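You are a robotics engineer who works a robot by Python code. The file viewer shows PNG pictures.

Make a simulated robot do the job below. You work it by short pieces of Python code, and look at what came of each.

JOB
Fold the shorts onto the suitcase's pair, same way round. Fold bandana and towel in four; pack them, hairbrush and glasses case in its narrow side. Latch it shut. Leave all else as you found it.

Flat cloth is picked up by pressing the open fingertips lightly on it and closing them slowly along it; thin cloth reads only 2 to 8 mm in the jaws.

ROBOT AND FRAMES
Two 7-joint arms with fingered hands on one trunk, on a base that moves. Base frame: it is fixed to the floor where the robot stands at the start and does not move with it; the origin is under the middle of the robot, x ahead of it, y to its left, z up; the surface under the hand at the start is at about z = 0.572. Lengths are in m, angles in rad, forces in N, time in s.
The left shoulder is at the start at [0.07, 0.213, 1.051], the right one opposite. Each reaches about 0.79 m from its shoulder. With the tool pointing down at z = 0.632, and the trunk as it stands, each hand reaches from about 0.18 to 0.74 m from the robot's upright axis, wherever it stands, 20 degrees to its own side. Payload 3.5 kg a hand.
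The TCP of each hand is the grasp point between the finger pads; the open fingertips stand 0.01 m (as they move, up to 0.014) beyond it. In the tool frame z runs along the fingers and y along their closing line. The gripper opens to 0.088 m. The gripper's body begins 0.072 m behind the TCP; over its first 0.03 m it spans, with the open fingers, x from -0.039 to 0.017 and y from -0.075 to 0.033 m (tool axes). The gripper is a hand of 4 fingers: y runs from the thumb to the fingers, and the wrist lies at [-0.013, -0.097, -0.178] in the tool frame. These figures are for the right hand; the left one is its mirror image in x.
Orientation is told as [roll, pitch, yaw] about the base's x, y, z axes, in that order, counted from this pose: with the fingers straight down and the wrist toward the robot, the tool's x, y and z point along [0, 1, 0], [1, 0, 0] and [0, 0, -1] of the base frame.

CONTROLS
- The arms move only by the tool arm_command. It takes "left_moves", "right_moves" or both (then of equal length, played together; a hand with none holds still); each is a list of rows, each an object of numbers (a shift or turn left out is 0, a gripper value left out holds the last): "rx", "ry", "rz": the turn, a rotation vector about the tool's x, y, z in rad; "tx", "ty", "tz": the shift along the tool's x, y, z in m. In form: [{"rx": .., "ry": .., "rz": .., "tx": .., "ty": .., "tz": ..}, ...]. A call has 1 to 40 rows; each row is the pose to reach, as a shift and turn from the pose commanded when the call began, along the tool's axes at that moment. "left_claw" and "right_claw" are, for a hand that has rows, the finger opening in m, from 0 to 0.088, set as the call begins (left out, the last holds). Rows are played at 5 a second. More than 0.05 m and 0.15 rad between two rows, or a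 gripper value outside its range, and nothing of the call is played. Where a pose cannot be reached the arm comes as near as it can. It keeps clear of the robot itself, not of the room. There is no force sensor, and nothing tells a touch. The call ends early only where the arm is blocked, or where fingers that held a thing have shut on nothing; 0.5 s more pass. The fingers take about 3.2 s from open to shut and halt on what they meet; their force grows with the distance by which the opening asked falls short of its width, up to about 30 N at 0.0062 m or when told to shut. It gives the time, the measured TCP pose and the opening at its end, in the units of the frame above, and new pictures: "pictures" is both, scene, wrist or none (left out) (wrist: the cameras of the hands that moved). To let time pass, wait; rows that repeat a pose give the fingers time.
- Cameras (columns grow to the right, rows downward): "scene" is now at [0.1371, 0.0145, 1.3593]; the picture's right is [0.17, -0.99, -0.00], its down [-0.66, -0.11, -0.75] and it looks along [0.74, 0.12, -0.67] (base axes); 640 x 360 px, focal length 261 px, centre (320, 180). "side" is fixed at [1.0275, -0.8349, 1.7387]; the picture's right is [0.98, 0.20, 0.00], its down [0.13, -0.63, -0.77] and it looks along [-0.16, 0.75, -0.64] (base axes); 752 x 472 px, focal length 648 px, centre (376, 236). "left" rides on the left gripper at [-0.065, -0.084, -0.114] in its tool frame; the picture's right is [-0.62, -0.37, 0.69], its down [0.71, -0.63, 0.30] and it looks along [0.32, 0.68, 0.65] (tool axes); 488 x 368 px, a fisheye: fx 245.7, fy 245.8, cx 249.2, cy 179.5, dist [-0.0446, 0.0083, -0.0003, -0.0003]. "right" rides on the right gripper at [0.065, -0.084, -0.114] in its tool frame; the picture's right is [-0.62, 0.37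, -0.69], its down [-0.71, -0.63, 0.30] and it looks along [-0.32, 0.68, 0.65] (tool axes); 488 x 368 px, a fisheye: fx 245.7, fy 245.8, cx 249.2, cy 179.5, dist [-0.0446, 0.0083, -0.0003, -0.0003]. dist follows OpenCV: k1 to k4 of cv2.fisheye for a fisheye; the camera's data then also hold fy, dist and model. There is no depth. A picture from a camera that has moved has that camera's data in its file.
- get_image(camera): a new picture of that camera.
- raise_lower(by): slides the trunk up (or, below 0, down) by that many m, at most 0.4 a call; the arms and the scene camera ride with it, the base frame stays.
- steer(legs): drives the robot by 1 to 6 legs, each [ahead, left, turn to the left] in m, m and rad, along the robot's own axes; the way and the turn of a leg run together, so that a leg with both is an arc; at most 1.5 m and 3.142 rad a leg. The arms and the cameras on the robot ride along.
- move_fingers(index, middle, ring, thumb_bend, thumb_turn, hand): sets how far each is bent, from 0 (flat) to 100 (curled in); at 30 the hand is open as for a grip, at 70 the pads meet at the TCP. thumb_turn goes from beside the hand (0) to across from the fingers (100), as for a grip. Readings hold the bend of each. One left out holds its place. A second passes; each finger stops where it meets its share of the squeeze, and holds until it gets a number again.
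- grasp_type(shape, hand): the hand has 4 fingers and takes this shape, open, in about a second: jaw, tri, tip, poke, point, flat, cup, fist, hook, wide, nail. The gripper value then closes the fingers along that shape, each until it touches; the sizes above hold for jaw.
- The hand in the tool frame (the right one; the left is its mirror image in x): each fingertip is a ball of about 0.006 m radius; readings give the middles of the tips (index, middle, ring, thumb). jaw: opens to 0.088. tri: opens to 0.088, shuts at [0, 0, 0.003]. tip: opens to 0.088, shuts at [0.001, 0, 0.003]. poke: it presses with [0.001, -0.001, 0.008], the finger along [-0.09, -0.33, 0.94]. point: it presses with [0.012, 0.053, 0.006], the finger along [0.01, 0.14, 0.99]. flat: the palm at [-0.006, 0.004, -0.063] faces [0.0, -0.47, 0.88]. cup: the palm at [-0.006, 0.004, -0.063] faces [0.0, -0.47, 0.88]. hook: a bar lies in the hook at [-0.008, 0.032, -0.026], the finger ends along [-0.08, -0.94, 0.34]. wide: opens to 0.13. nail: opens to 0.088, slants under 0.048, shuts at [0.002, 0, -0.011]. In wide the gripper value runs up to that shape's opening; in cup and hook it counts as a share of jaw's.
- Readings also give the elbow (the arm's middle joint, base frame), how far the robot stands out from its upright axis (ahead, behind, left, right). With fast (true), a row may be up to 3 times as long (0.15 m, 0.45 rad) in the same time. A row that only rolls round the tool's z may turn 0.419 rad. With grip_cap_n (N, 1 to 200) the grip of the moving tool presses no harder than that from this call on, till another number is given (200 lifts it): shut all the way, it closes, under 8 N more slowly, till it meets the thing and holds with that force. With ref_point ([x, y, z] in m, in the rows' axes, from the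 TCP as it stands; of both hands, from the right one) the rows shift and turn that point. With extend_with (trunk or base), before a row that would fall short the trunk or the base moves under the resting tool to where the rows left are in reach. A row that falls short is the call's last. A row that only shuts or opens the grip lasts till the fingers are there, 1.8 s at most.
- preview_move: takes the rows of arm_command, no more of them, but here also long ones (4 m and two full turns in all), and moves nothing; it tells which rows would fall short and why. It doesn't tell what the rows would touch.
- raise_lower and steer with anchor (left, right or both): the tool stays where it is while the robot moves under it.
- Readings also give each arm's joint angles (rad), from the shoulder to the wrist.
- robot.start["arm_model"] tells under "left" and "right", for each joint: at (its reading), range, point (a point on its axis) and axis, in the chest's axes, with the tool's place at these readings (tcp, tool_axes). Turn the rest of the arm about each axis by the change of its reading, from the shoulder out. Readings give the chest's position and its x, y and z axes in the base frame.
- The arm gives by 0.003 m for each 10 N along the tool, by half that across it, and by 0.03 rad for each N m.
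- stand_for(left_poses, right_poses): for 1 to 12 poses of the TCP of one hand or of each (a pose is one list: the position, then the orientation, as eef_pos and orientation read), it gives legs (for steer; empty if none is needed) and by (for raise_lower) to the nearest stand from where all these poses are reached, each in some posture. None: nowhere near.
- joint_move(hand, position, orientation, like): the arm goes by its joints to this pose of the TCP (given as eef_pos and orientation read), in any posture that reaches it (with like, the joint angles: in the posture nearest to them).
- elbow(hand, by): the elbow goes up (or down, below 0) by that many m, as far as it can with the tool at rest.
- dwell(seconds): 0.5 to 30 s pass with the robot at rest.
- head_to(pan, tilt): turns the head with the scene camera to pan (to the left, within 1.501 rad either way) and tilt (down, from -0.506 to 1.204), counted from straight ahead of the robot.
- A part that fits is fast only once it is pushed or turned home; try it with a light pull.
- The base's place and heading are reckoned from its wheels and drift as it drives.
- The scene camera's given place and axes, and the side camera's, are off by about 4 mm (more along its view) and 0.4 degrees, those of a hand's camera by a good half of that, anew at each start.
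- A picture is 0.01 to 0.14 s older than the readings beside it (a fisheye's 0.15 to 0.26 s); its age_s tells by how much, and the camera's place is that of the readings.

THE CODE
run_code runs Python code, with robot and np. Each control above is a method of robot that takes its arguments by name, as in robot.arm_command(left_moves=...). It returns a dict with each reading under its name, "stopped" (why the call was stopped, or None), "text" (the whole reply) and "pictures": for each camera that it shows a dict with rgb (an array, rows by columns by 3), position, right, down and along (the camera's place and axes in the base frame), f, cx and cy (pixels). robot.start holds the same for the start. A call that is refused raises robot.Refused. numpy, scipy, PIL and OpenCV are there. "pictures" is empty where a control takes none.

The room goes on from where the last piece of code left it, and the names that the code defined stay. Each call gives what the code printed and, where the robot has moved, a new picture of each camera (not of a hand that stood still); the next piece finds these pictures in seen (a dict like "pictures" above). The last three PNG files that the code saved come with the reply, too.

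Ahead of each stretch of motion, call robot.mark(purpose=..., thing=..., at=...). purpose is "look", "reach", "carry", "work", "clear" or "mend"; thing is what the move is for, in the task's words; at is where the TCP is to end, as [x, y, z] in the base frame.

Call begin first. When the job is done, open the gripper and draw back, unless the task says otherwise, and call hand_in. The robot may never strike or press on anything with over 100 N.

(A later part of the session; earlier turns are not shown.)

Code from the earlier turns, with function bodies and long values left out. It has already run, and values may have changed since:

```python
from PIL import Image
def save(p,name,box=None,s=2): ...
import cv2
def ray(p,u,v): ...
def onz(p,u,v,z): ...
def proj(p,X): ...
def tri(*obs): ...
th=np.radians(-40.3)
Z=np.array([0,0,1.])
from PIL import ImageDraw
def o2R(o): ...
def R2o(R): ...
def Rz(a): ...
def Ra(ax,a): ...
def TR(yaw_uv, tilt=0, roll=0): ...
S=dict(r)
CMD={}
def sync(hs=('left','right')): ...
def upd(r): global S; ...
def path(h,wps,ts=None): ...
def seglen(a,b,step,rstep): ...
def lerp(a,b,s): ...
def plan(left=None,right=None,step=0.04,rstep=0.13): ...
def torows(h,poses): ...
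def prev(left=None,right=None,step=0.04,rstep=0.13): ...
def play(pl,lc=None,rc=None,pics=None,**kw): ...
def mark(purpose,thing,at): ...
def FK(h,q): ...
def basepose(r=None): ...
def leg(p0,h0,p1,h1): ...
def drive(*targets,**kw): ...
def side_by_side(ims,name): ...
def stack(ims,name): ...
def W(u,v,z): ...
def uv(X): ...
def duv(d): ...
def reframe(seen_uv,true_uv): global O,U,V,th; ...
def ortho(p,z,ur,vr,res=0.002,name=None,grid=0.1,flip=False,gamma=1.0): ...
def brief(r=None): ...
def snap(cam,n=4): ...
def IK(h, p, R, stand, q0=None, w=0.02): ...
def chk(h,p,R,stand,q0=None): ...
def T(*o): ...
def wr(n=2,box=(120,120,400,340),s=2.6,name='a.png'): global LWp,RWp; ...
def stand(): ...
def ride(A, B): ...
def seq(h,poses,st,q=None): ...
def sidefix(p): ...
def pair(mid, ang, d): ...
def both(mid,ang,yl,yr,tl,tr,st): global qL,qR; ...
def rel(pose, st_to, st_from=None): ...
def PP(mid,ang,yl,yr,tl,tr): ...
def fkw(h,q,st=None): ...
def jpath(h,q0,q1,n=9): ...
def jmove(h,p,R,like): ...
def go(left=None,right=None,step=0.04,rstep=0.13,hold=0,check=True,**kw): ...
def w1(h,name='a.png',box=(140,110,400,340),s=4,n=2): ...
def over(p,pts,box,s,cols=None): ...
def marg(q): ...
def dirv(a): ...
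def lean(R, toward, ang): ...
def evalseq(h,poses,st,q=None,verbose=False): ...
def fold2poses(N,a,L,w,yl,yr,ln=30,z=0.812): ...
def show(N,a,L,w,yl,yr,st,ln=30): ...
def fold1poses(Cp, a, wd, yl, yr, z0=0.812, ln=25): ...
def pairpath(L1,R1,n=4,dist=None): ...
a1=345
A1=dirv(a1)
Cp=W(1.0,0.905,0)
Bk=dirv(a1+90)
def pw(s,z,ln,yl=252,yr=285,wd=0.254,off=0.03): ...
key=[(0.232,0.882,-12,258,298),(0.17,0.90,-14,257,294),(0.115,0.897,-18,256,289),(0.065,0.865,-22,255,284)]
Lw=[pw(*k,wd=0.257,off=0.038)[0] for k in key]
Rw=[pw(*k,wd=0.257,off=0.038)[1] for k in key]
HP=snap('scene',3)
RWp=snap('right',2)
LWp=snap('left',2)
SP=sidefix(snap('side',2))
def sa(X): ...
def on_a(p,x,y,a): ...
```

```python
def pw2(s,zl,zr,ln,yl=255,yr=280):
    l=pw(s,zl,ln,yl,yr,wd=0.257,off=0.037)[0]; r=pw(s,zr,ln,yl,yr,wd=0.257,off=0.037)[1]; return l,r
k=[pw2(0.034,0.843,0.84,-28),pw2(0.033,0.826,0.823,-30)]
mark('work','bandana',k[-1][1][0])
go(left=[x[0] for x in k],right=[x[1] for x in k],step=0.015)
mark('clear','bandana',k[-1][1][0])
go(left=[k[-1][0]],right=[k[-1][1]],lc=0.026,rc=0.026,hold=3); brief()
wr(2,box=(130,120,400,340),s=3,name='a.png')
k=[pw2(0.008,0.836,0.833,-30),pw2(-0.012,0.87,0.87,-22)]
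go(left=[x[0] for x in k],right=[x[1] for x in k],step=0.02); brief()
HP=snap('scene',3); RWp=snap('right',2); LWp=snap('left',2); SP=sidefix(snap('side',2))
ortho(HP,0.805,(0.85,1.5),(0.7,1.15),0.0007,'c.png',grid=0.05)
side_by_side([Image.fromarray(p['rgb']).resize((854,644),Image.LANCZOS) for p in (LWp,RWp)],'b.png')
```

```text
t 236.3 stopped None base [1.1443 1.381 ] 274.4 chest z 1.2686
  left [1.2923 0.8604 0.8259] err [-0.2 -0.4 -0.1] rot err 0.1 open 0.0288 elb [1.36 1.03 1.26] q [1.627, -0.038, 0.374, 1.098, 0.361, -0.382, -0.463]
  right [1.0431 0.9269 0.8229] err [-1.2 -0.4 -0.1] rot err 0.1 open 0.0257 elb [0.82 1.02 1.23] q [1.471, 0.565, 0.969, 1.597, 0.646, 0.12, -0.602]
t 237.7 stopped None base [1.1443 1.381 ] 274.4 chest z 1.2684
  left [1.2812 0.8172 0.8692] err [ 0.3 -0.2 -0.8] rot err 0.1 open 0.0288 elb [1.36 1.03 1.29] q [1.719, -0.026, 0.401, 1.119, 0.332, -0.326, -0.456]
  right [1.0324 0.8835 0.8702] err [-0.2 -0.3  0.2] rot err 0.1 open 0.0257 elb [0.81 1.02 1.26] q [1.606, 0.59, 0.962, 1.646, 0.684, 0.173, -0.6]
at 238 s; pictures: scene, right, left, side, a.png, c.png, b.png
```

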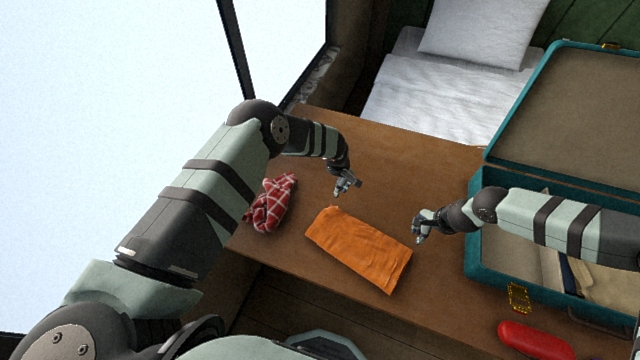

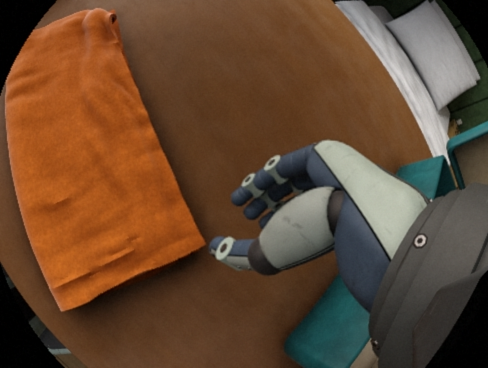

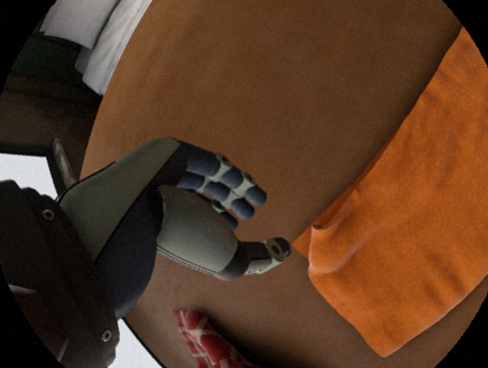

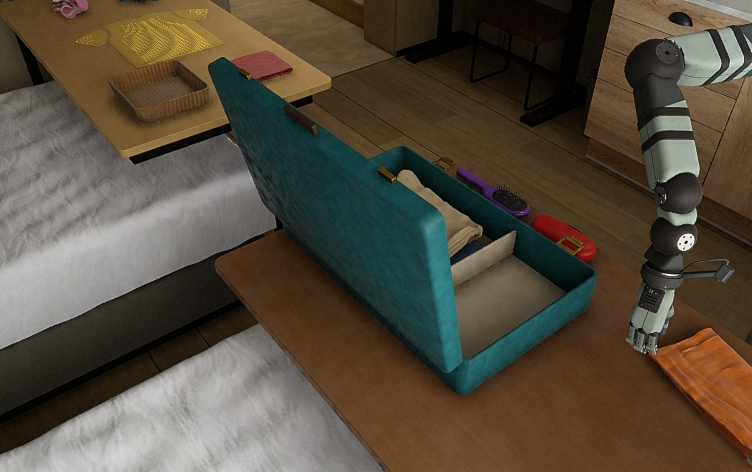

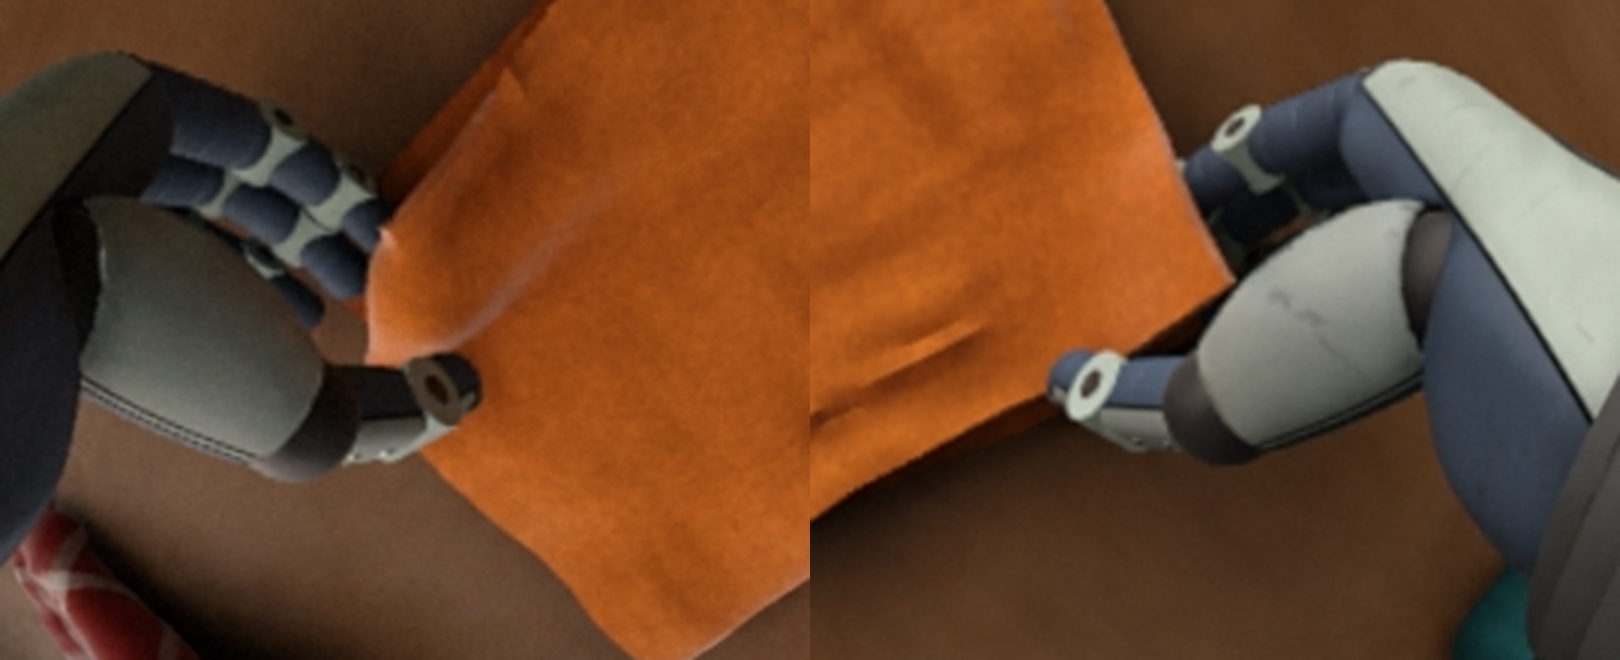

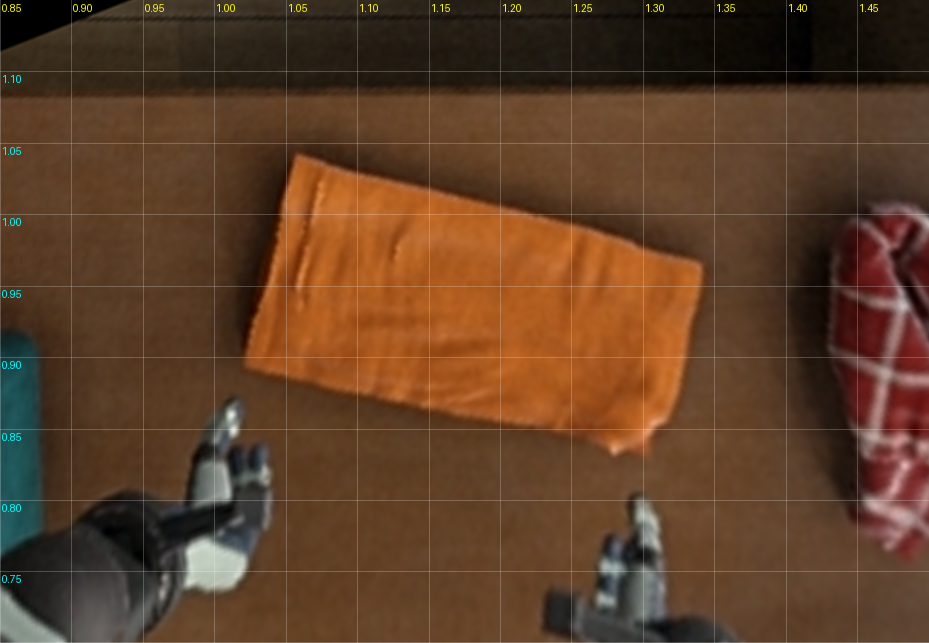

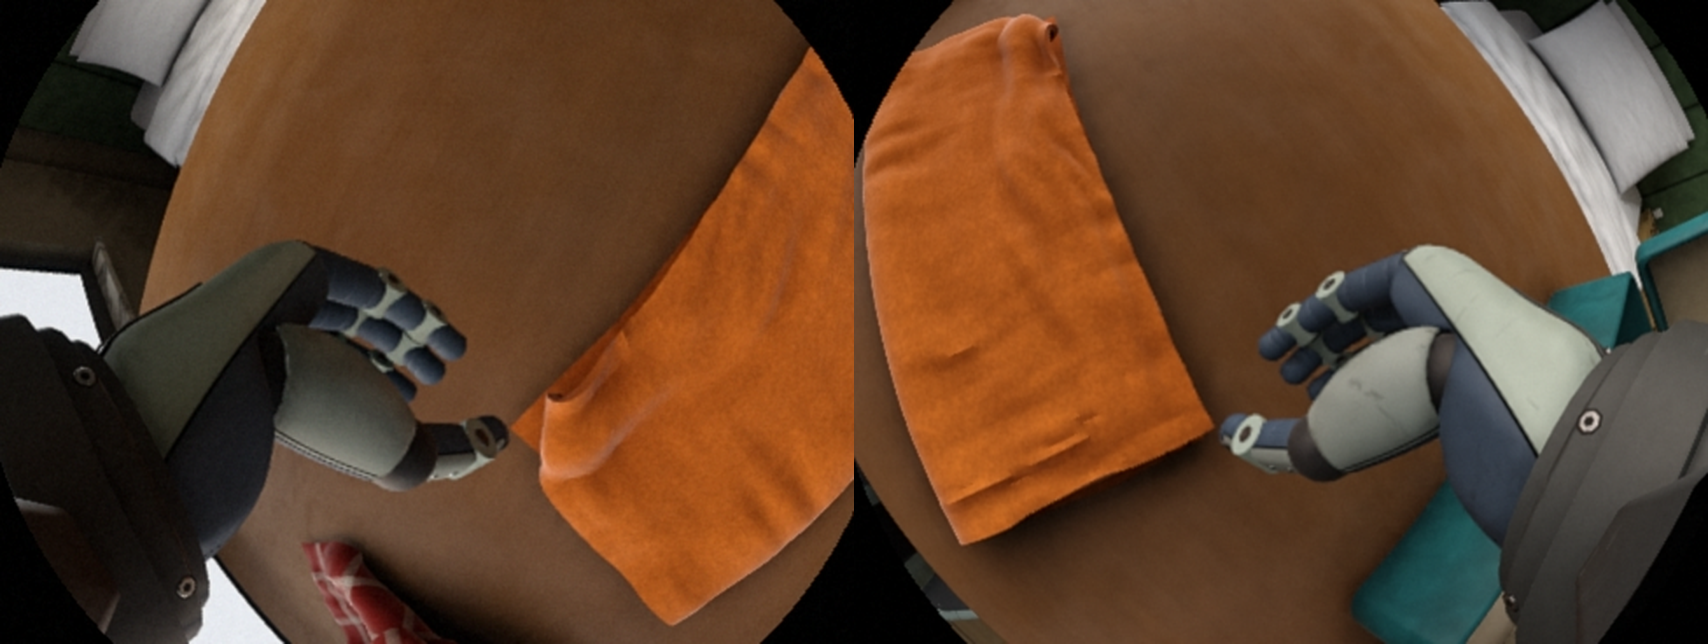

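```python
LWp=snap('left',6); RWp=snap('right',6); HP=snap('scene',6)
save(LWp,'a.png',box=(270,160,410,310),s=7)
side_by_side([Image.fromarray(RWp['rgb']).crop((60,0,140,80)).resize((800,800),Image.LANCZOS),Image.fromarray(HP['rgb']).crop((305,195,355,245)).resize((800,800),Image.LANCZOS)],'b.png')
side_by_side([ortho(p,0.806,(1.2,1.37),(0.8,0.95),0.0003,None,grid=0.05) for p in (LWp,RWp,HP)],'c.png')
```

```text
at 238 s; pictures: a.png, b.png, c.png
```

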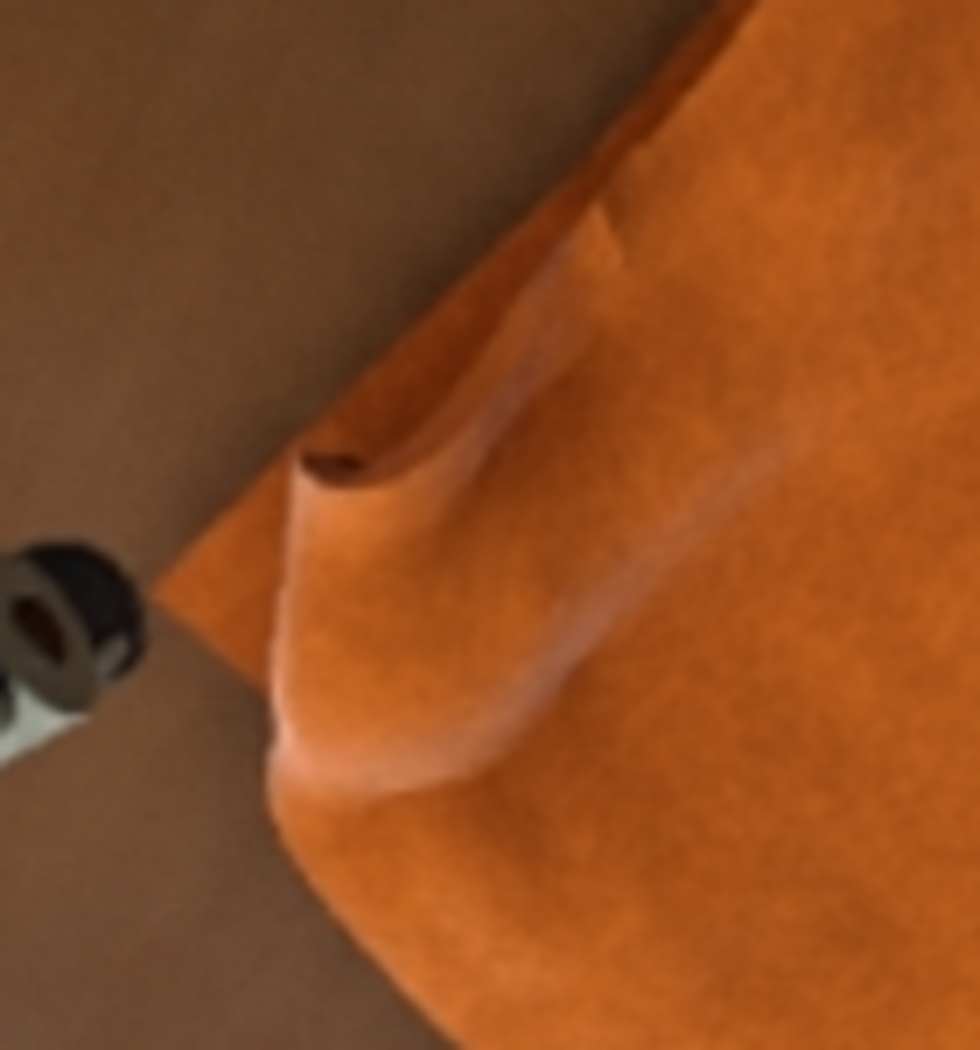

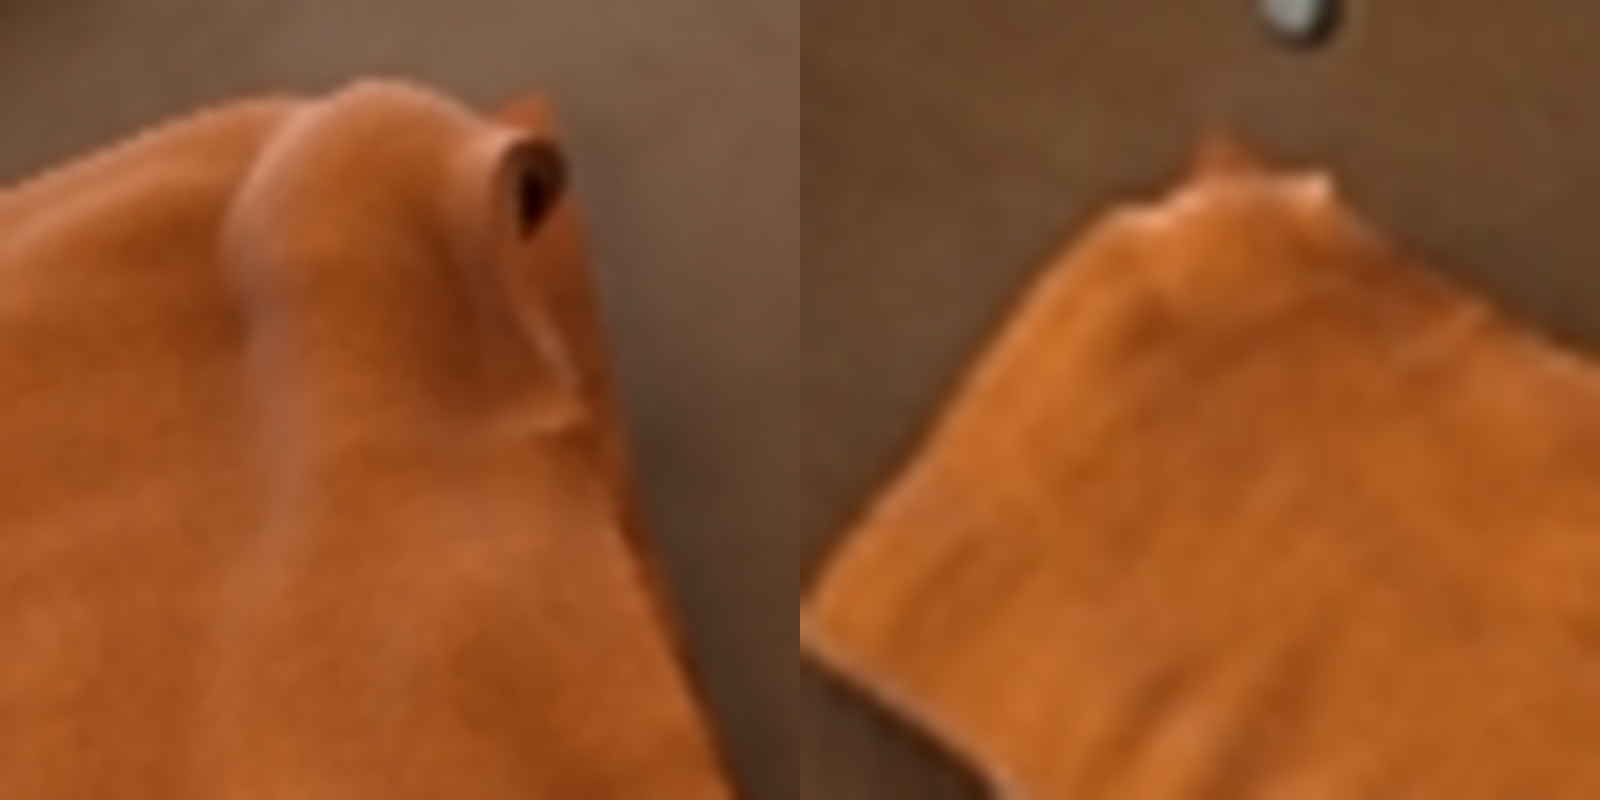

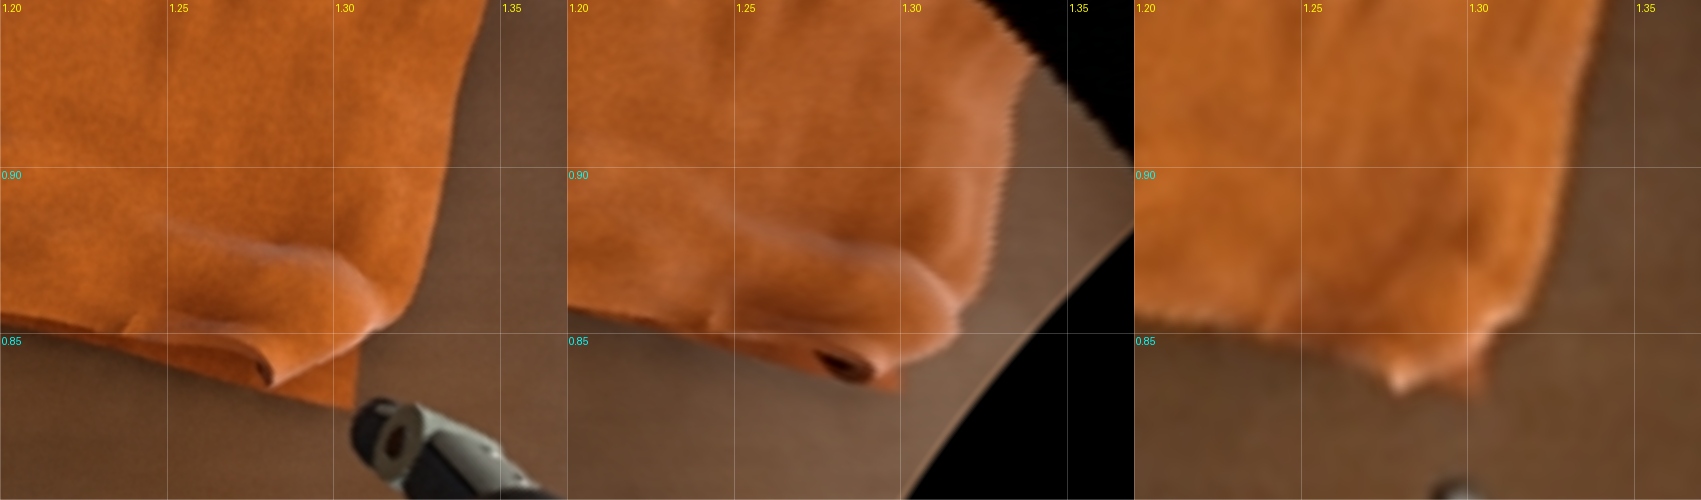

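```python
def P2(a,s,z,yaw,ln): return (Cp+A1*a+Bk*s+Z*z, lean(TR(a1+yaw),a1,ln))
for st in ((0.82,1.30,322,1.2),(0.80,1.27,328,1.2),(0.80,1.25,332,1.22),(0.82,1.24,330,1.268)):
  for yl,yr in ((-35,32),):
    print(st,yl,yr)
    evalseq('left',[P2(0.295,0.128,0.81,yl,0),P2(0.17,0.128,0.92,yl,12),P2(0.048,0.128,0.825,yl,25),P2(0.01,0.128,0.86,yl,20)],st,verbose=True)
    evalseq('right',[P2(0.296,0.034,0.807,yr,0),P2(0.17,0.034,0.92,yr,12),P2(0.048,0.034,0.825,yr,25),P2(0.01,0.034,0.86,yr,20)],st,verbose=True)
```

```text
(0.82, 1.3, 322, 1.2) -35 32
left [1.318 0.952 0.81 ] err 0.000 0.00 [ 1.64  0.03  0.69  1.22  0.46  0.25 -0.46] [1.24 1.23 1.2 ]
left [1.197 0.985 0.92 ] err 0.000 0.00 [ 1.99 -0.13  0.88  1.88  1.    0.6   0.17] [1.19 1.21 1.3 ]
left [1.079 1.016 0.825] err 0.020 0.18 [ 1.52 -0.38  0.88  1.77  1.45  0.96  0.5 ] [1.14 1.16 1.17]
left [1.043 1.026 0.86 ] err 0.022 0.21 [ 1.68 -0.38  1.    1.95  1.45  0.78  0.58] [1.14 1.15 1.21]
right [1.295 0.861 0.807] err 0.000 0.00 [ 1.48  0.07  0.56  0.72 -0.03 -0.46 -1.15] [0.97 0.9  1.15]
right [1.173 0.894 0.92 ] err 0.000 0.00 [ 2.05  0.52  0.45  1.87 -0.13  0.13 -1.36] [0.86 0.83 1.3 ]
right [1.055 0.925 0.825] err 0.000 0.00 [ 1.6   0.85  0.32  2.08 -0.73  0.32 -2.18] [0.77 0.79 1.18]
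right [1.018 0.935 0.86 ] err 0.000 0.00 [ 1.86  0.94  0.15  2.28 -0.6   0.34 -2.16] [0.74 0.79 1.22]
(0.8, 1.27, 328, 1.2) -35 32
left [1.318 0.952 0.81 ] err 0.000 0.00 [ 1.62 -0.02  0.68  1.16  0.41  0.19 -0.53] [1.21 1.23 1.19]
left [1.197 0.985 0.92 ] err 0.000 0.00 [ 1.99 -0.11  0.88  1.89  0.9   0.62  0.04] [1.18 1.22 1.3 ]
left [1.079 1.016 0.825] err 0.017 0.15 [ 1.51 -0.38  0.87  1.81  1.45  1.03  0.46] [1.13 1.16 1.17]
left [1.043 1.026 0.86 ] err 0.020 0.19 [ 1.67 -0.38  0.99  2.    1.45  0.86  0.55] [1.13 1.16 1.21]
right [1.295 0.861 0.807] err 0.000 0.00 [ 1.55  0.17  0.56  0.92 -0.01 -0.32 -1.12] [0.98 0.87 1.17]
right [1.173 0.894 0.92 ] err 0.000 0.00 [ 2.07  0.59  0.44  1.97 -0.08  0.24 -1.33] [0.87 0.8  1.3 ]
right [1.055 0.925 0.825] err 0.000 0.00 [ 1.52  0.9   0.35  2.16 -0.82  0.43 -2.28] [0.79 0.76 1.16]
right [1.018 0.935 0.86 ] err 0.000 0.00 [ 1.77  1.02  0.18  2.37 -0.68  0.46 -2.27] [0.76 0.75 1.2 ]
(0.8, 1.25, 332, 1.22) -35 32
left [1.318 0.952 0.81 ] err 0.000 0.00 [ 1.57 -0.08  0.67  1.1   0.36  0.18 -0.57] [1.2  1.23 1.2 ]
left [1.197 0.985 0.92 ] err 0.000 0.00 [ 1.93 -0.14  0.87  1.88  0.87  0.68 -0.03] [1.18 1.22 1.3 ]
left [1.079 1.016 0.825] err 0.000 0.00 [ 0.96  0.04  1.26  1.85  0.83  1.73 -0.83] [1.17 1.28 1.04]
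left [1.043 1.026 0.86 ] err 0.000 0.00 [ 0.77  0.1   1.48  2.02  0.78  1.84 -1.12] [1.15 1.31 1.01]
right [1.295 0.861 0.807] err 0.000 0.00 [ 1.55  0.24  0.55  1.04 -0.03 -0.2  -1.12] [0.99 0.84 1.19]
right [1.173 0.894 0.92 ] err 0.000 0.00 [ 2.04  0.65  0.41  2.04 -0.11  0.35 -1.37] [0.89 0.77 1.31]
right [1.055 0.925 0.825] err 0.000 0.00 [ 1.36  0.92  0.37  2.15 -0.97  0.46 -2.39] [0.82 0.74 1.16]
right [1.018 0.935 0.86 ] err 0.000 0.00 [ 1.56  1.05  0.23  2.37 -0.86  0.5  -2.43] [0.78 0.73 1.19]
(0.82, 1.24, 330, 1.268) -35 32
left [1.318 0.952 0.81 ] err 0.000 0.00 [ 1.47 -0.05  0.63  1.12  0.31  0.29 -0.58] [1.23 1.21 1.22]
left [1.197 0.985 0.92 ] err 0.000 0.00 [ 1.76 -0.13  0.85  1.87  0.94  0.83  0.03] [1.21 1.19 1.3 ]
left [1.079 1.016 0.825] err 0.000 0.00 [ 0.92 -0.03  1.12  1.72  0.93  1.74 -0.57] [1.17 1.24 1.08]
left [1.043 1.026 0.86 ] err 0.000 0.00 [ 0.76  0.05  1.33  1.9   0.9   1.85 -0.83] [1.16 1.28 1.05]
right [1.295 0.861 0.807] err 0.000 0.00 [ 1.42  0.18  0.53  0.95 -0.08 -0.17 -1.13] [1.01 0.84 1.2 ]
right [1.173 0.894 0.92 ] err 0.000 0.00 [ 1.88  0.58  0.39  2.   -0.25  0.42 -1.46] [0.92 0.76 1.32]
right [1.055 0.925 0.825] err 0.000 0.00 [ 1.19  0.78  0.38  1.98 -1.1   0.45 -2.39] [0.85 0.75 1.16]
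right [1.018 0.935 0.86 ] err 0.000 0.00 [ 1.32  0.89  0.26  2.23 -1.05  0.47 -2.48] [0.82 0.73 1.19]
at 238 s; pictures: none, as the robot has not moved
```

```python
def dense(ps,n=2):
    out=[ps[0]]
    for p,q in zip(ps[:-1],ps[1:]): out+=[lerp(p,q,(i+1)/n) for i in range(n)]
    return out
def f2(yl,yr,ln):
    return ([P2(0.295,0.128,0.81,yl,0),P2(0.17,0.128,0.92,yl,ln*0.3),P2(0.048,0.128,0.825,yl,ln),P2(0.015,0.128,0.85,yl,ln*0.8)],
            [P2(0.296,0.034,0.807,yr,0),P2(0.17,0.034,0.92,yr,ln*0.3),P2(0.048,0.034,0.825,yr,ln),P2(0.015,0.034,0.85,yr,ln*0.8)])
out=[]
for u0 in (0.70,0.75,0.80):
  for v0 in (1.21,1.27):
    for hd in (325,335,345):
      for cz in (1.16,1.24):
        Lp,Rp=f2(-45,22,18); st=(u0,v0,hd,cz)
        l=evalseq('left',Lp,st); r=evalseq('right',Rp,st)
        out.append((min(l[0],r[0])-10*max(l[1],r[1]),st,round(l[0],2),round(l[1],3),round(r[0],2),round(r[1],3)))
for o in sorted(out,key=lambda x:-x[0])[:8]: print(o)
st=sorted(out,key=lambda x:-x[0])[0][1]
evalseq('left',Lp,st,verbose=True); evalseq('right',Rp,st,verbose=True)
brief()
```

```text
(np.float64(0.3020479355432073), (0.8, 1.27, 325, 1.24), np.float64(0.4), np.float64(0.0), np.float64(0.3), np.float64(0.0))
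(np.float64(0.24538493367683772), (0.75, 1.21, 335, 1.24), np.float64(0.36), np.float64(0.0), np.float64(0.25), np.float64(0.0))
(np.float64(0.22540747432107575), (0.8, 1.21, 325, 1.24), np.float64(0.32), np.float64(0.0), np.float64(0.23), np.float64(0.0))
(np.float64(0.1531502821077337), (0.75, 1.21, 325, 1.24), np.float64(0.32), np.float64(0.0), np.float64(0.17), np.float64(0.001))
(np.float64(0.1480143127564419), (0.8, 1.21, 335, 1.24), np.float64(0.38), np.float64(0.0), np.float64(0.15), np.float64(0.0))
(np.float64(0.13391483620964018), (0.7, 1.21, 335, 1.16), np.float64(0.29), np.float64(0.0), np.float64(0.14), np.float64(0.0))
(np.float64(0.0893579220521123), (0.7, 1.21, 335, 1.24), np.float64(0.24), np.float64(0.001), np.float64(0.17), np.float64(0.008))
(np.float64(0.06470174345332994), (0.8, 1.21, 345, 1.24), np.float64(0.12), np.float64(0.0), np.float64(0.07), np.float64(0.0))
left [1.318 0.952 0.81 ] err 0.000 0.00 [ 1.53  0.05  0.61  1.11  0.22  0.14 -0.72] [1.22 1.23 1.21]
left [1.197 0.985 0.92 ] err 0.000 0.00 [ 1.91  0.06  0.77  1.88  0.59  0.58 -0.34] [1.21 1.24 1.32]
left [1.079 1.016 0.825] err 0.000 0.00 [ 1.06  0.13  1.24  1.86  0.9   1.48 -0.76] [1.2  1.26 1.09]
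left [1.048 1.025 0.85 ] err 0.000 0.00 [ 0.81  0.2   1.54  1.98  0.93  1.6  -1.03] [1.17 1.3  1.04]
right [1.295 0.861 0.807] err 0.000 0.00 [ 1.42  0.04  0.55  0.74  0.02 -0.25 -0.98] [0.98 0.89 1.17]
right [1.173 0.894 0.92 ] err 0.000 0.00 [ 1.97  0.41  0.48  1.85 -0.    0.28 -1.06] [0.89 0.81 1.32]
right [1.055 0.925 0.825] err 0.000 0.00 [ 1.48  0.69  0.34  2.04 -0.8   0.6  -1.96] [0.82 0.77 1.19]
right [1.023 0.934 0.85 ] err 0.000 0.00 [ 1.59  0.76  0.26  2.21 -0.75  0.62 -2.  ] [0.8  0.76 1.22]
t 237.7 stopped None base [1.1443 1.381 ] 274.4 chest z 1.2684
  left [1.2812 0.8172 0.8692] err [ 0.3 -0.2 -0.8] rot err 0.1 open 0.0288 elb [1.36 1.03 1.29] q [1.719, -0.026, 0.401, 1.119, 0.332, -0.326, -0.456]
  right [1.0324 0.8835 0.8702] err [-0.2 -0.3  0.2] rot err 0.1 open 0.0257 elb [0.81 1.02 1.26] q [1.606, 0.59, 0.962, 1.646, 0.684, 0.173, -0.6]
at 238 s; pictures: none, as the robot has not moved
```

```python
B=(0.81,1.255,327)
try:
    ride(stand()[:3],B)
except Exception as e: print(e)
```

```text
too many indices for array: array is 1-dimensional, but 2 were indexed
at 238 s; pictures: none, as the robot has not moved
```

```python
def sweep(B,n=6):
    p0,h0=basepose(); p1=W(B[0],B[1],0)[:2]; h1=th+np.radians(B[2]); h1=h0+(h1-h0+np.pi)%(2*np.pi)-np.pi
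    L=leg(p0,h0,p1,h1); P={k:np.array(S[k]) for k in ('left_eef_pos','right_eef_pos','left_elbow','right_elbow')}
    for i in range(n+1):
        f=i/n; t=L[2]*f
        Vm=np.array([[np.sin(t),-(1-np.cos(t))],[1-np.cos(t),np.sin(t)]])/t if abs(t)>1e-6 else np.eye(2)
        p=p0+Rz(h0)[:2,:2]@Vm@(np.array(L[:2])*f)
        print(uv(np.r_[p,0])[:2].round(2),*[uv(np.r_[p+Rz(t)[:2,:2]@(x[:2]-p0),x[2]]).round(2) for x in P.values()])
sweep(B)
```

```text
[1.14 1.38] [1.28 0.82 0.87] [1.03 0.88 0.87] [1.36 1.03 1.29] [0.81 1.02 1.26]
[1.08 1.38] [1.3  0.85 0.87] [1.05 0.87 0.87] [1.35 1.07 1.29] [0.81 0.98 1.26]
[1.02 1.37] [1.32 0.88 0.87] [1.06 0.87 0.87] [1.34 1.11 1.29] [0.81 0.93 1.26]
[0.96 1.36] [1.33 0.91 0.87] [1.08 0.86 0.87] [1.31 1.14 1.29] [0.82 0.89 1.26]
[0.91 1.33] [1.34 0.95 0.87] [1.1  0.86 0.87] [1.29 1.17 1.29] [0.84 0.85 1.26]
[0.86 1.3 ] [1.34 0.98 0.87] [1.12 0.86 0.87] [1.26 1.19 1.29] [0.86 0.81 1.26]
[0.81 1.25] [1.34 1.02 0.87] [1.14 0.86 0.87] [1.22 1.22 1.29] [0.89 0.77 1.26]
at 238 s; pictures: none, as the robot has not moved
```

```python
mark('reach','bandana',P2(0.296,0.034,0.81,22,0)[0])
r=drive(B)
r=upd(robot.head_to(pan=-0.05,tilt=1.05)); sync()
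HP=snap('scene',4); SP=sidefix(snap('side',2))
ortho(HP,0.80,(0.6,1.65),(0.5,1.15),0.0008,'a.png',grid=0.05)
```

```text
[[-0.065 -0.364  0.917]]
t 240.6 stopped None base [0.8133 1.2548] 326.9 chest z 1.2686
  left [1.3433 1.0206 0.8691] err [0. 0. 0.] rot err 0.0 open 0.0288 elb [1.22 1.21 1.29] q [1.717, -0.026, 0.4, 1.117, 0.333, -0.328, -0.456]
  right [1.1385 0.864  0.87  ] err [0. 0. 0.] rot err 0.0 open 0.0257 elb [0.89 0.77 1.26] q [1.604, 0.59, 0.962, 1.646, 0.684, 0.173, -0.602]
at 242 s; pictures: scene, right, left, side, a.png
```

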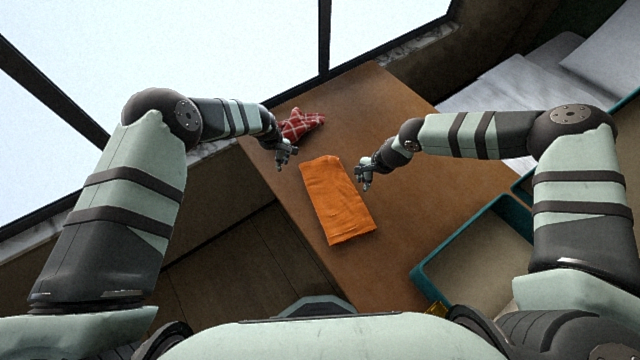

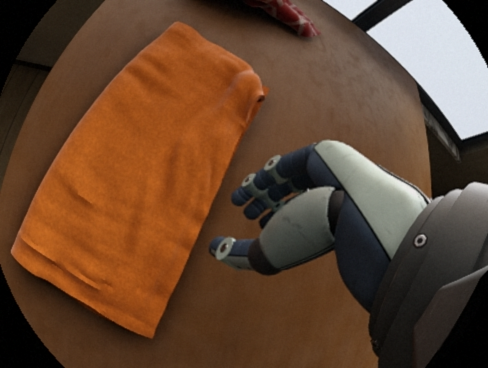

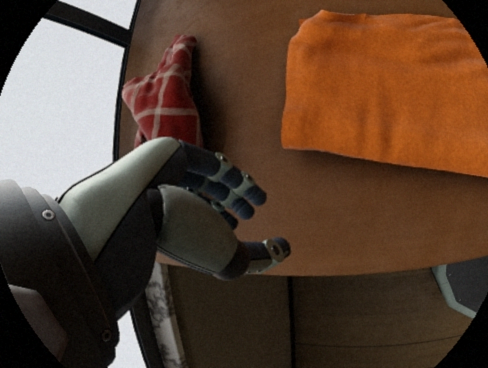

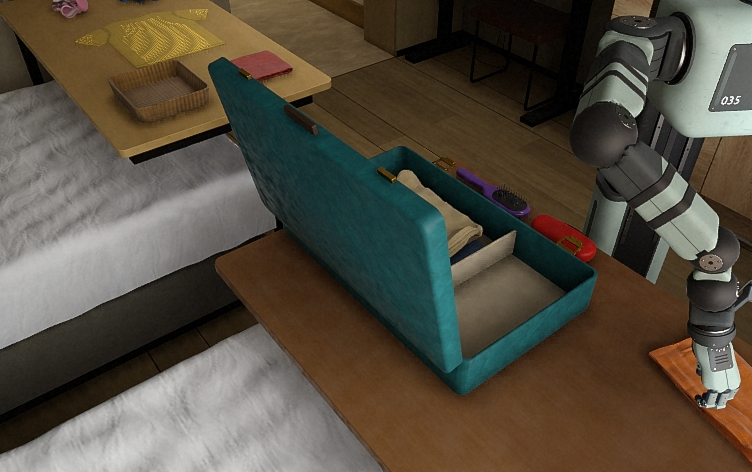

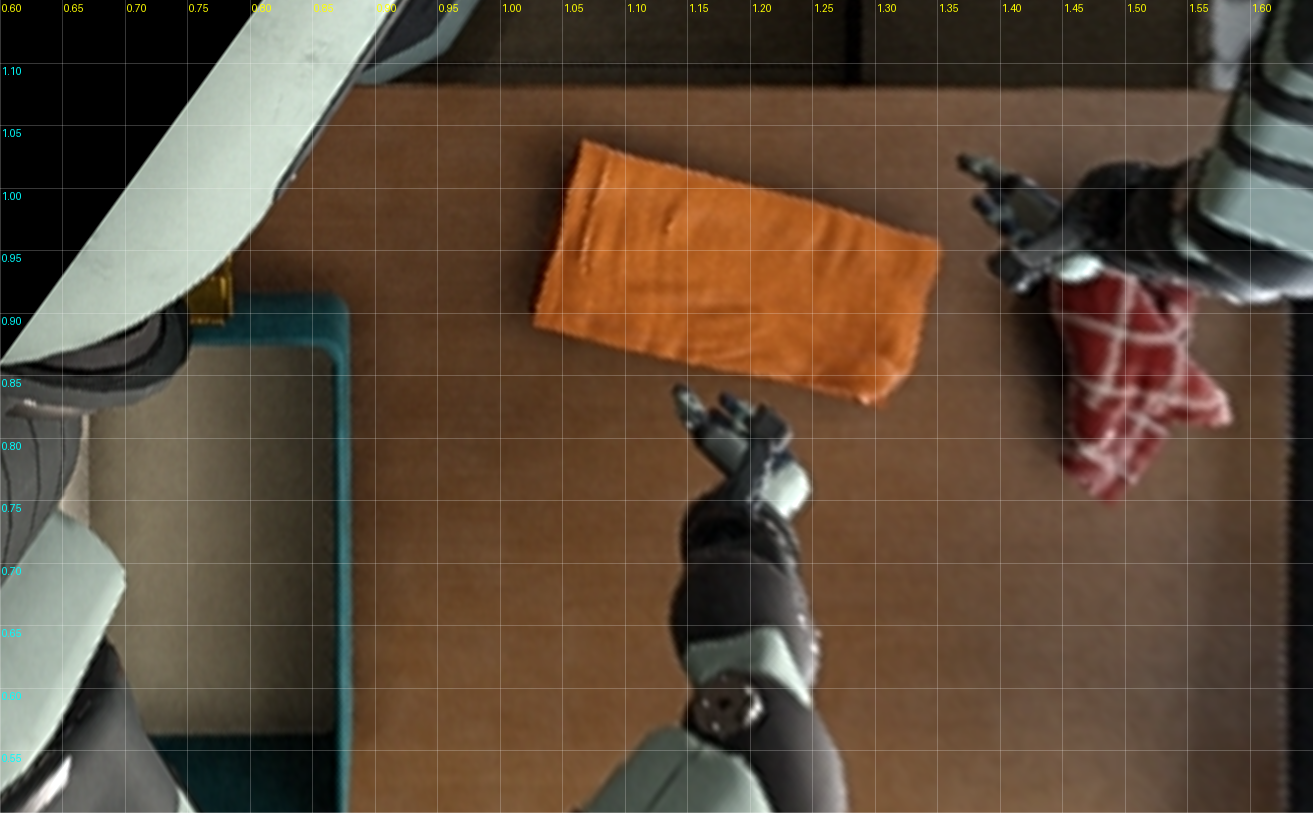

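```python
LWp=snap('left',3); RWp=snap('right',3)
def orthoA(p,z,ar,sr,res=0.0005,grid=0.05):
    a_=np.arange(ar[0],ar[1],res); s_=np.arange(sr[1],sr[0],-res); aa,ss=np.meshgrid(a_,s_)
    X=Cp+aa.reshape(-1,1)*A1+ss.reshape(-1,1)*Bk+z*Z; px=proj(p,X); px[((X-p['position'])@np.array(p['along']))<0.02]=-10
    I=Image.fromarray(cv2.remap(p['rgb'],px[:,0].reshape(aa.shape).astype('f4'),px[:,1].reshape(aa.shape).astype('f4'),cv2.INTER_CUBIC)); d=ImageDraw.Draw(I,'RGBA')
    for g in np.arange(np.ceil(ar[0]/grid-1e-6)*grid,ar[1],grid):
        x=np.argmin(abs(a_-g)); d.line([(x,0),(x,I.height)],fill=(255,255,255,70)); d.text((x+2,2),'%.2f'%g,fill=(255,255,0,255))
    for g in np.arange(np.ceil(sr[0]/grid-1e-6)*grid,sr[1],grid):
        y=np.argmin(abs(s_-g)); d.line([(0,y),(I.width,y)],fill=(255,255,255,70)); d.text((2,y+2),'%.2f'%g,fill=(0,255,255,255))
    return I
side_by_side([orthoA(p,0.804,(-0.03,0.37),(-0.05,0.2)) for p in (LWp,RWp)],'a.png')
Lp,Rp=f2(-45,22,18)
r=prev([P2(0.295,0.128,0.85,-45,0)]+Lp,[P2(0.296,0.034,0.85,22,0)]+Rp)
```

```text
every row is in reach
left fingertips at the last pose, as now bent (base frame): [[1.403, 0.035, 0.85], [1.416, 0.032, 0.852], [1.429, 0.03, 0.857], [1.417, 0.071, 0.845]]
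right fingertips at the last pose, as now bent (base frame): [[1.35, -0.004, 0.851], [1.341, -0.015, 0.852], [1.333, -0.026, 0.856], [1.316, 0.014, 0.842]]
at 242 s; pictures: scene, side, a.png
```

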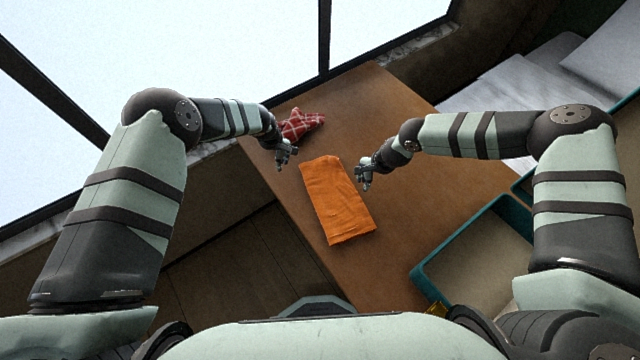

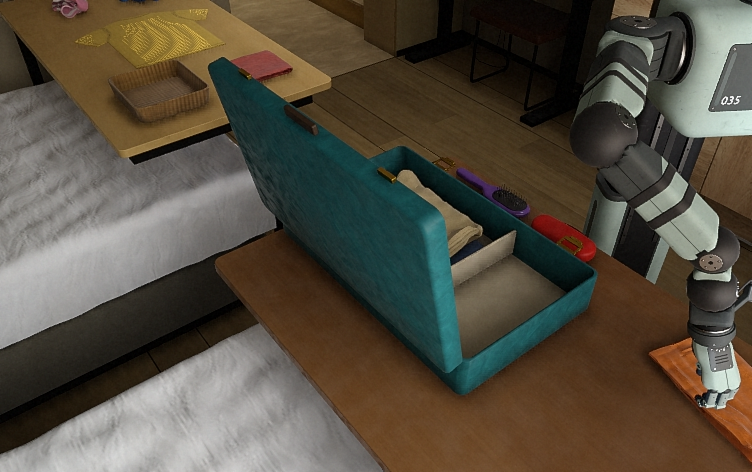

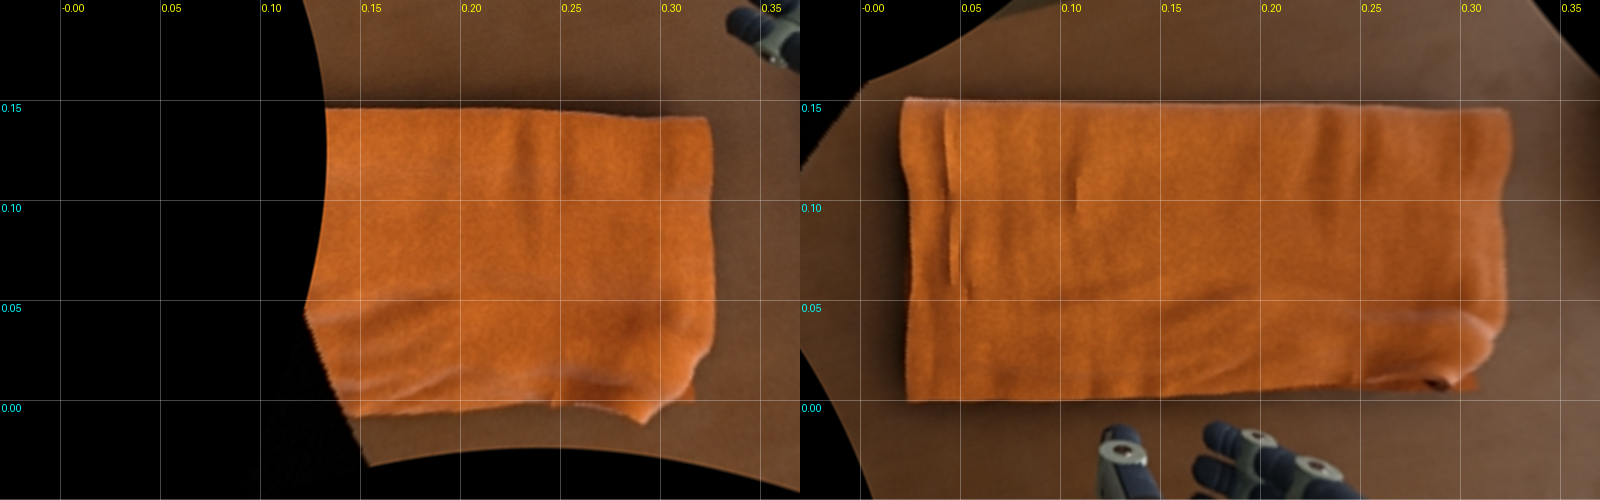

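```python
Lg=lambda z:P2(0.293,0.124,z,-38,0); Rg=lambda z:P2(0.287,0.037,z,20,0)
mark('reach','bandana',Rg(0.806)[0])
go(left=[P2(0.30,0.14,0.86,-40,-6),Lg(0.835)],right=[P2(0.26,0.02,0.862,12,-6),Rg(0.832)],lc=0.046,rc=0.048,step=0.035); brief()
wr(2,box=(130,120,400,340),s=3,name='a.png')
side_by_side([orthoA(p,0.804,(0.15,0.37),(-0.05,0.2),0.0004) for p in (LWp,RWp)],'b.png')
```

```text
t 243.6 stopped None base [0.813  1.2547] 326.9 chest z 1.2685
  left [1.3151 0.9496 0.835 ] err [0.  0.6 0. ] rot err 0.3 open 0.0446 elb [1.21 1.2  1.25] q [1.607, -0.08, 0.45, 1.206, 0.216, 0.236, -0.421]
  right [1.2866 0.8673 0.8324] err [-0.2  0.8  0.4] rot err 0.4 open 0.0487 elb [0.97 0.84 1.21] q [1.435, 0.229, 0.84, 1.054, 0.211, -0.002, -1.206]
at 244 s; pictures: scene, right, left, side, a.png, b.png
```

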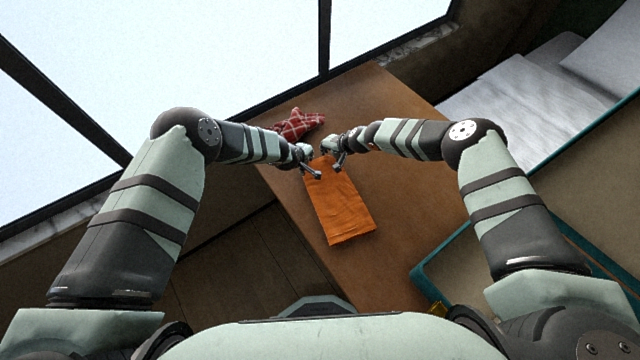

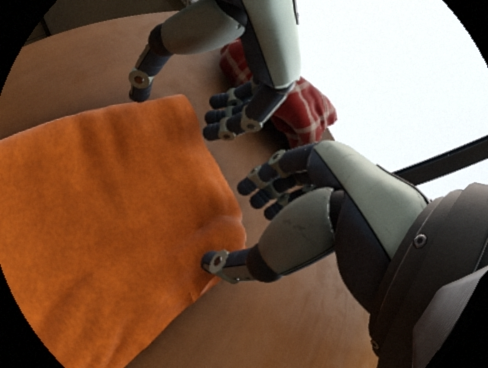

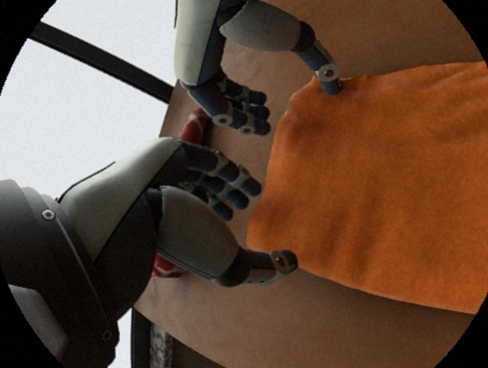

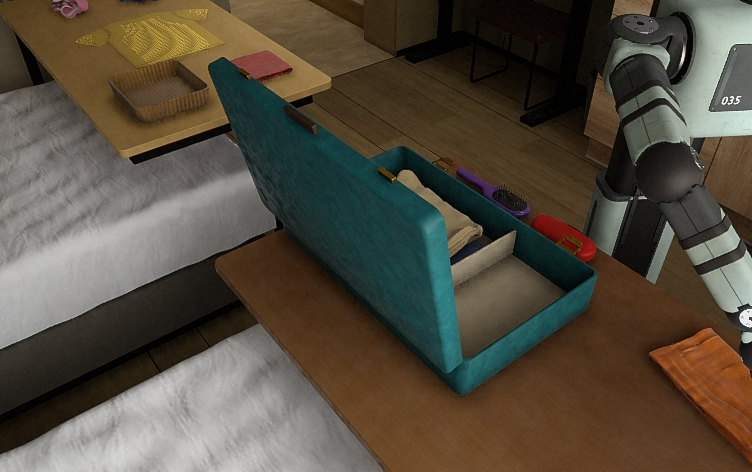

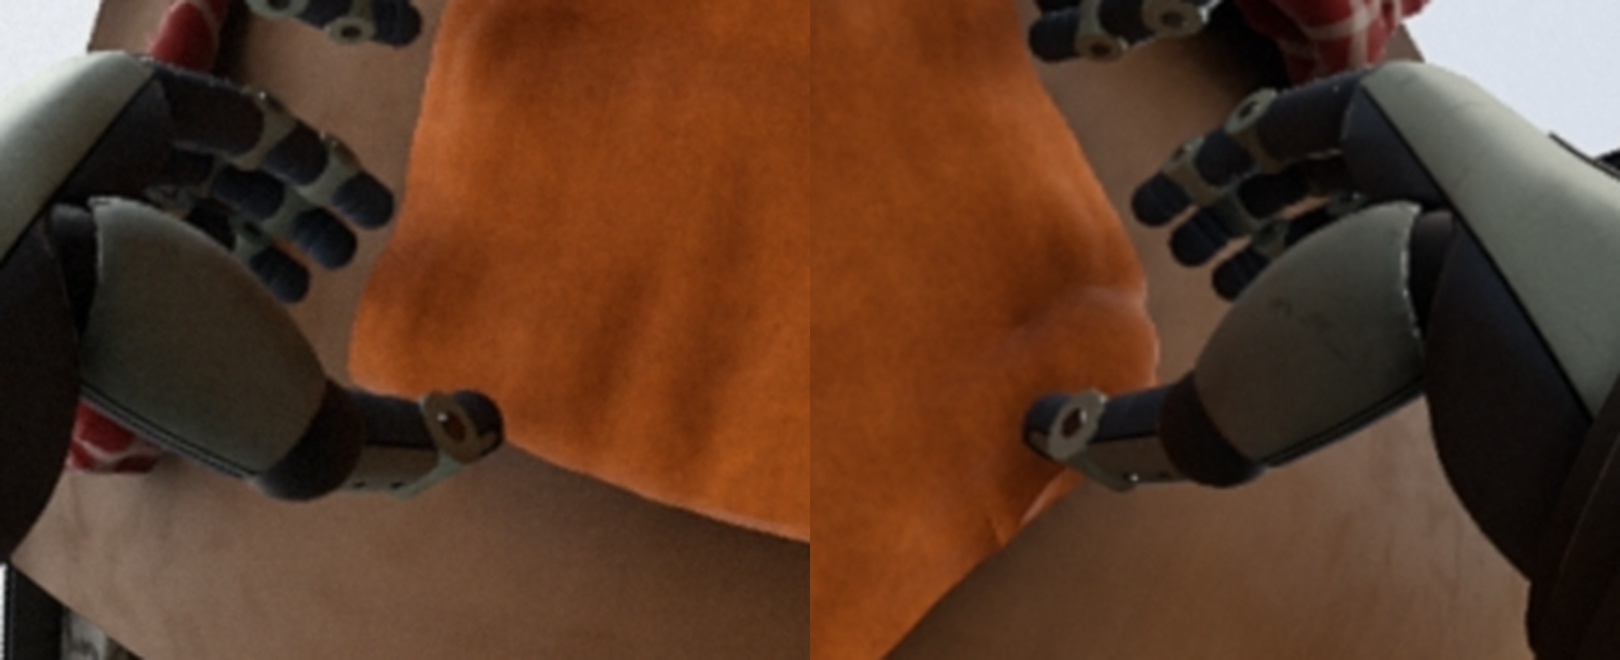

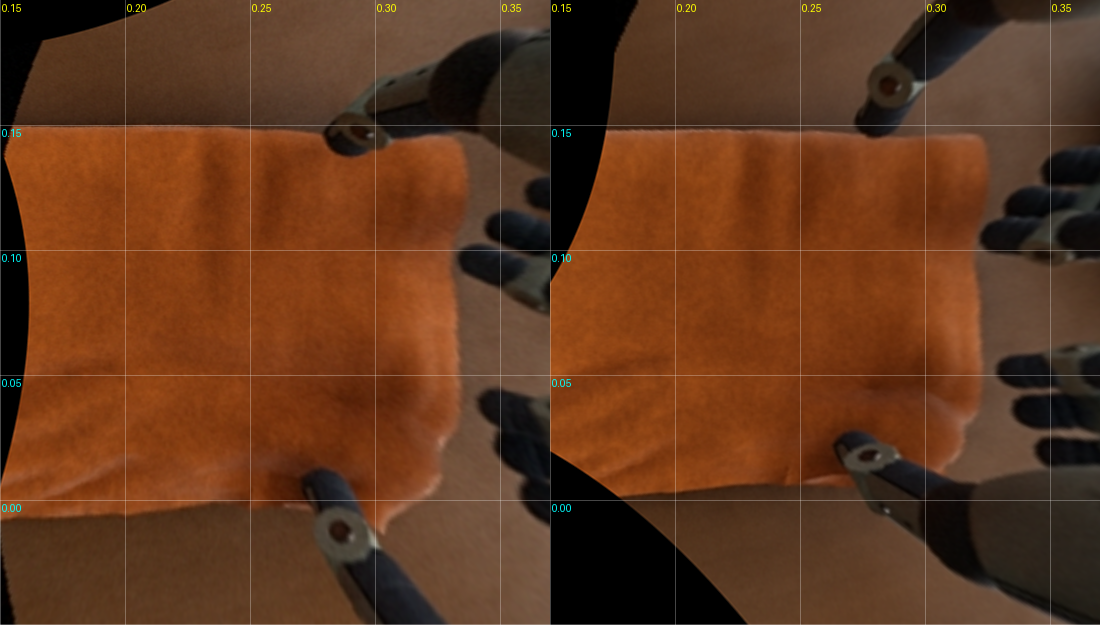

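```python
Lg=lambda z:P2(0.299,0.122,z,-38,0); Rg=lambda z:P2(0.286,0.038,z,20,0)
go(left=[Lg(0.8105)],right=[Rg(0.807)],step=0.012,hold=1); brief()
wr(2,box=(130,120,400,340),s=3,name='a.png')
```

```text
t 244.9 stopped None base [0.813  1.2547] 326.9 chest z 1.2686
  left [1.3201 0.9454 0.814 ] err [-0.2 -0.1  3.5] rot err 0.5 open 0.045 elb [1.21 1.2  1.23] q [1.518, -0.101, 0.429, 1.075, 0.19, 0.199, -0.44]
  right [1.2867 0.868  0.8107] err [0.6 0.3 3.7] rot err 0.2 open 0.0484 elb [0.97 0.85 1.19] q [1.367, 0.187, 0.826, 0.948, 0.178, -0.031, -1.211]
at 245 s; pictures: scene, right, left, side, a.png
```

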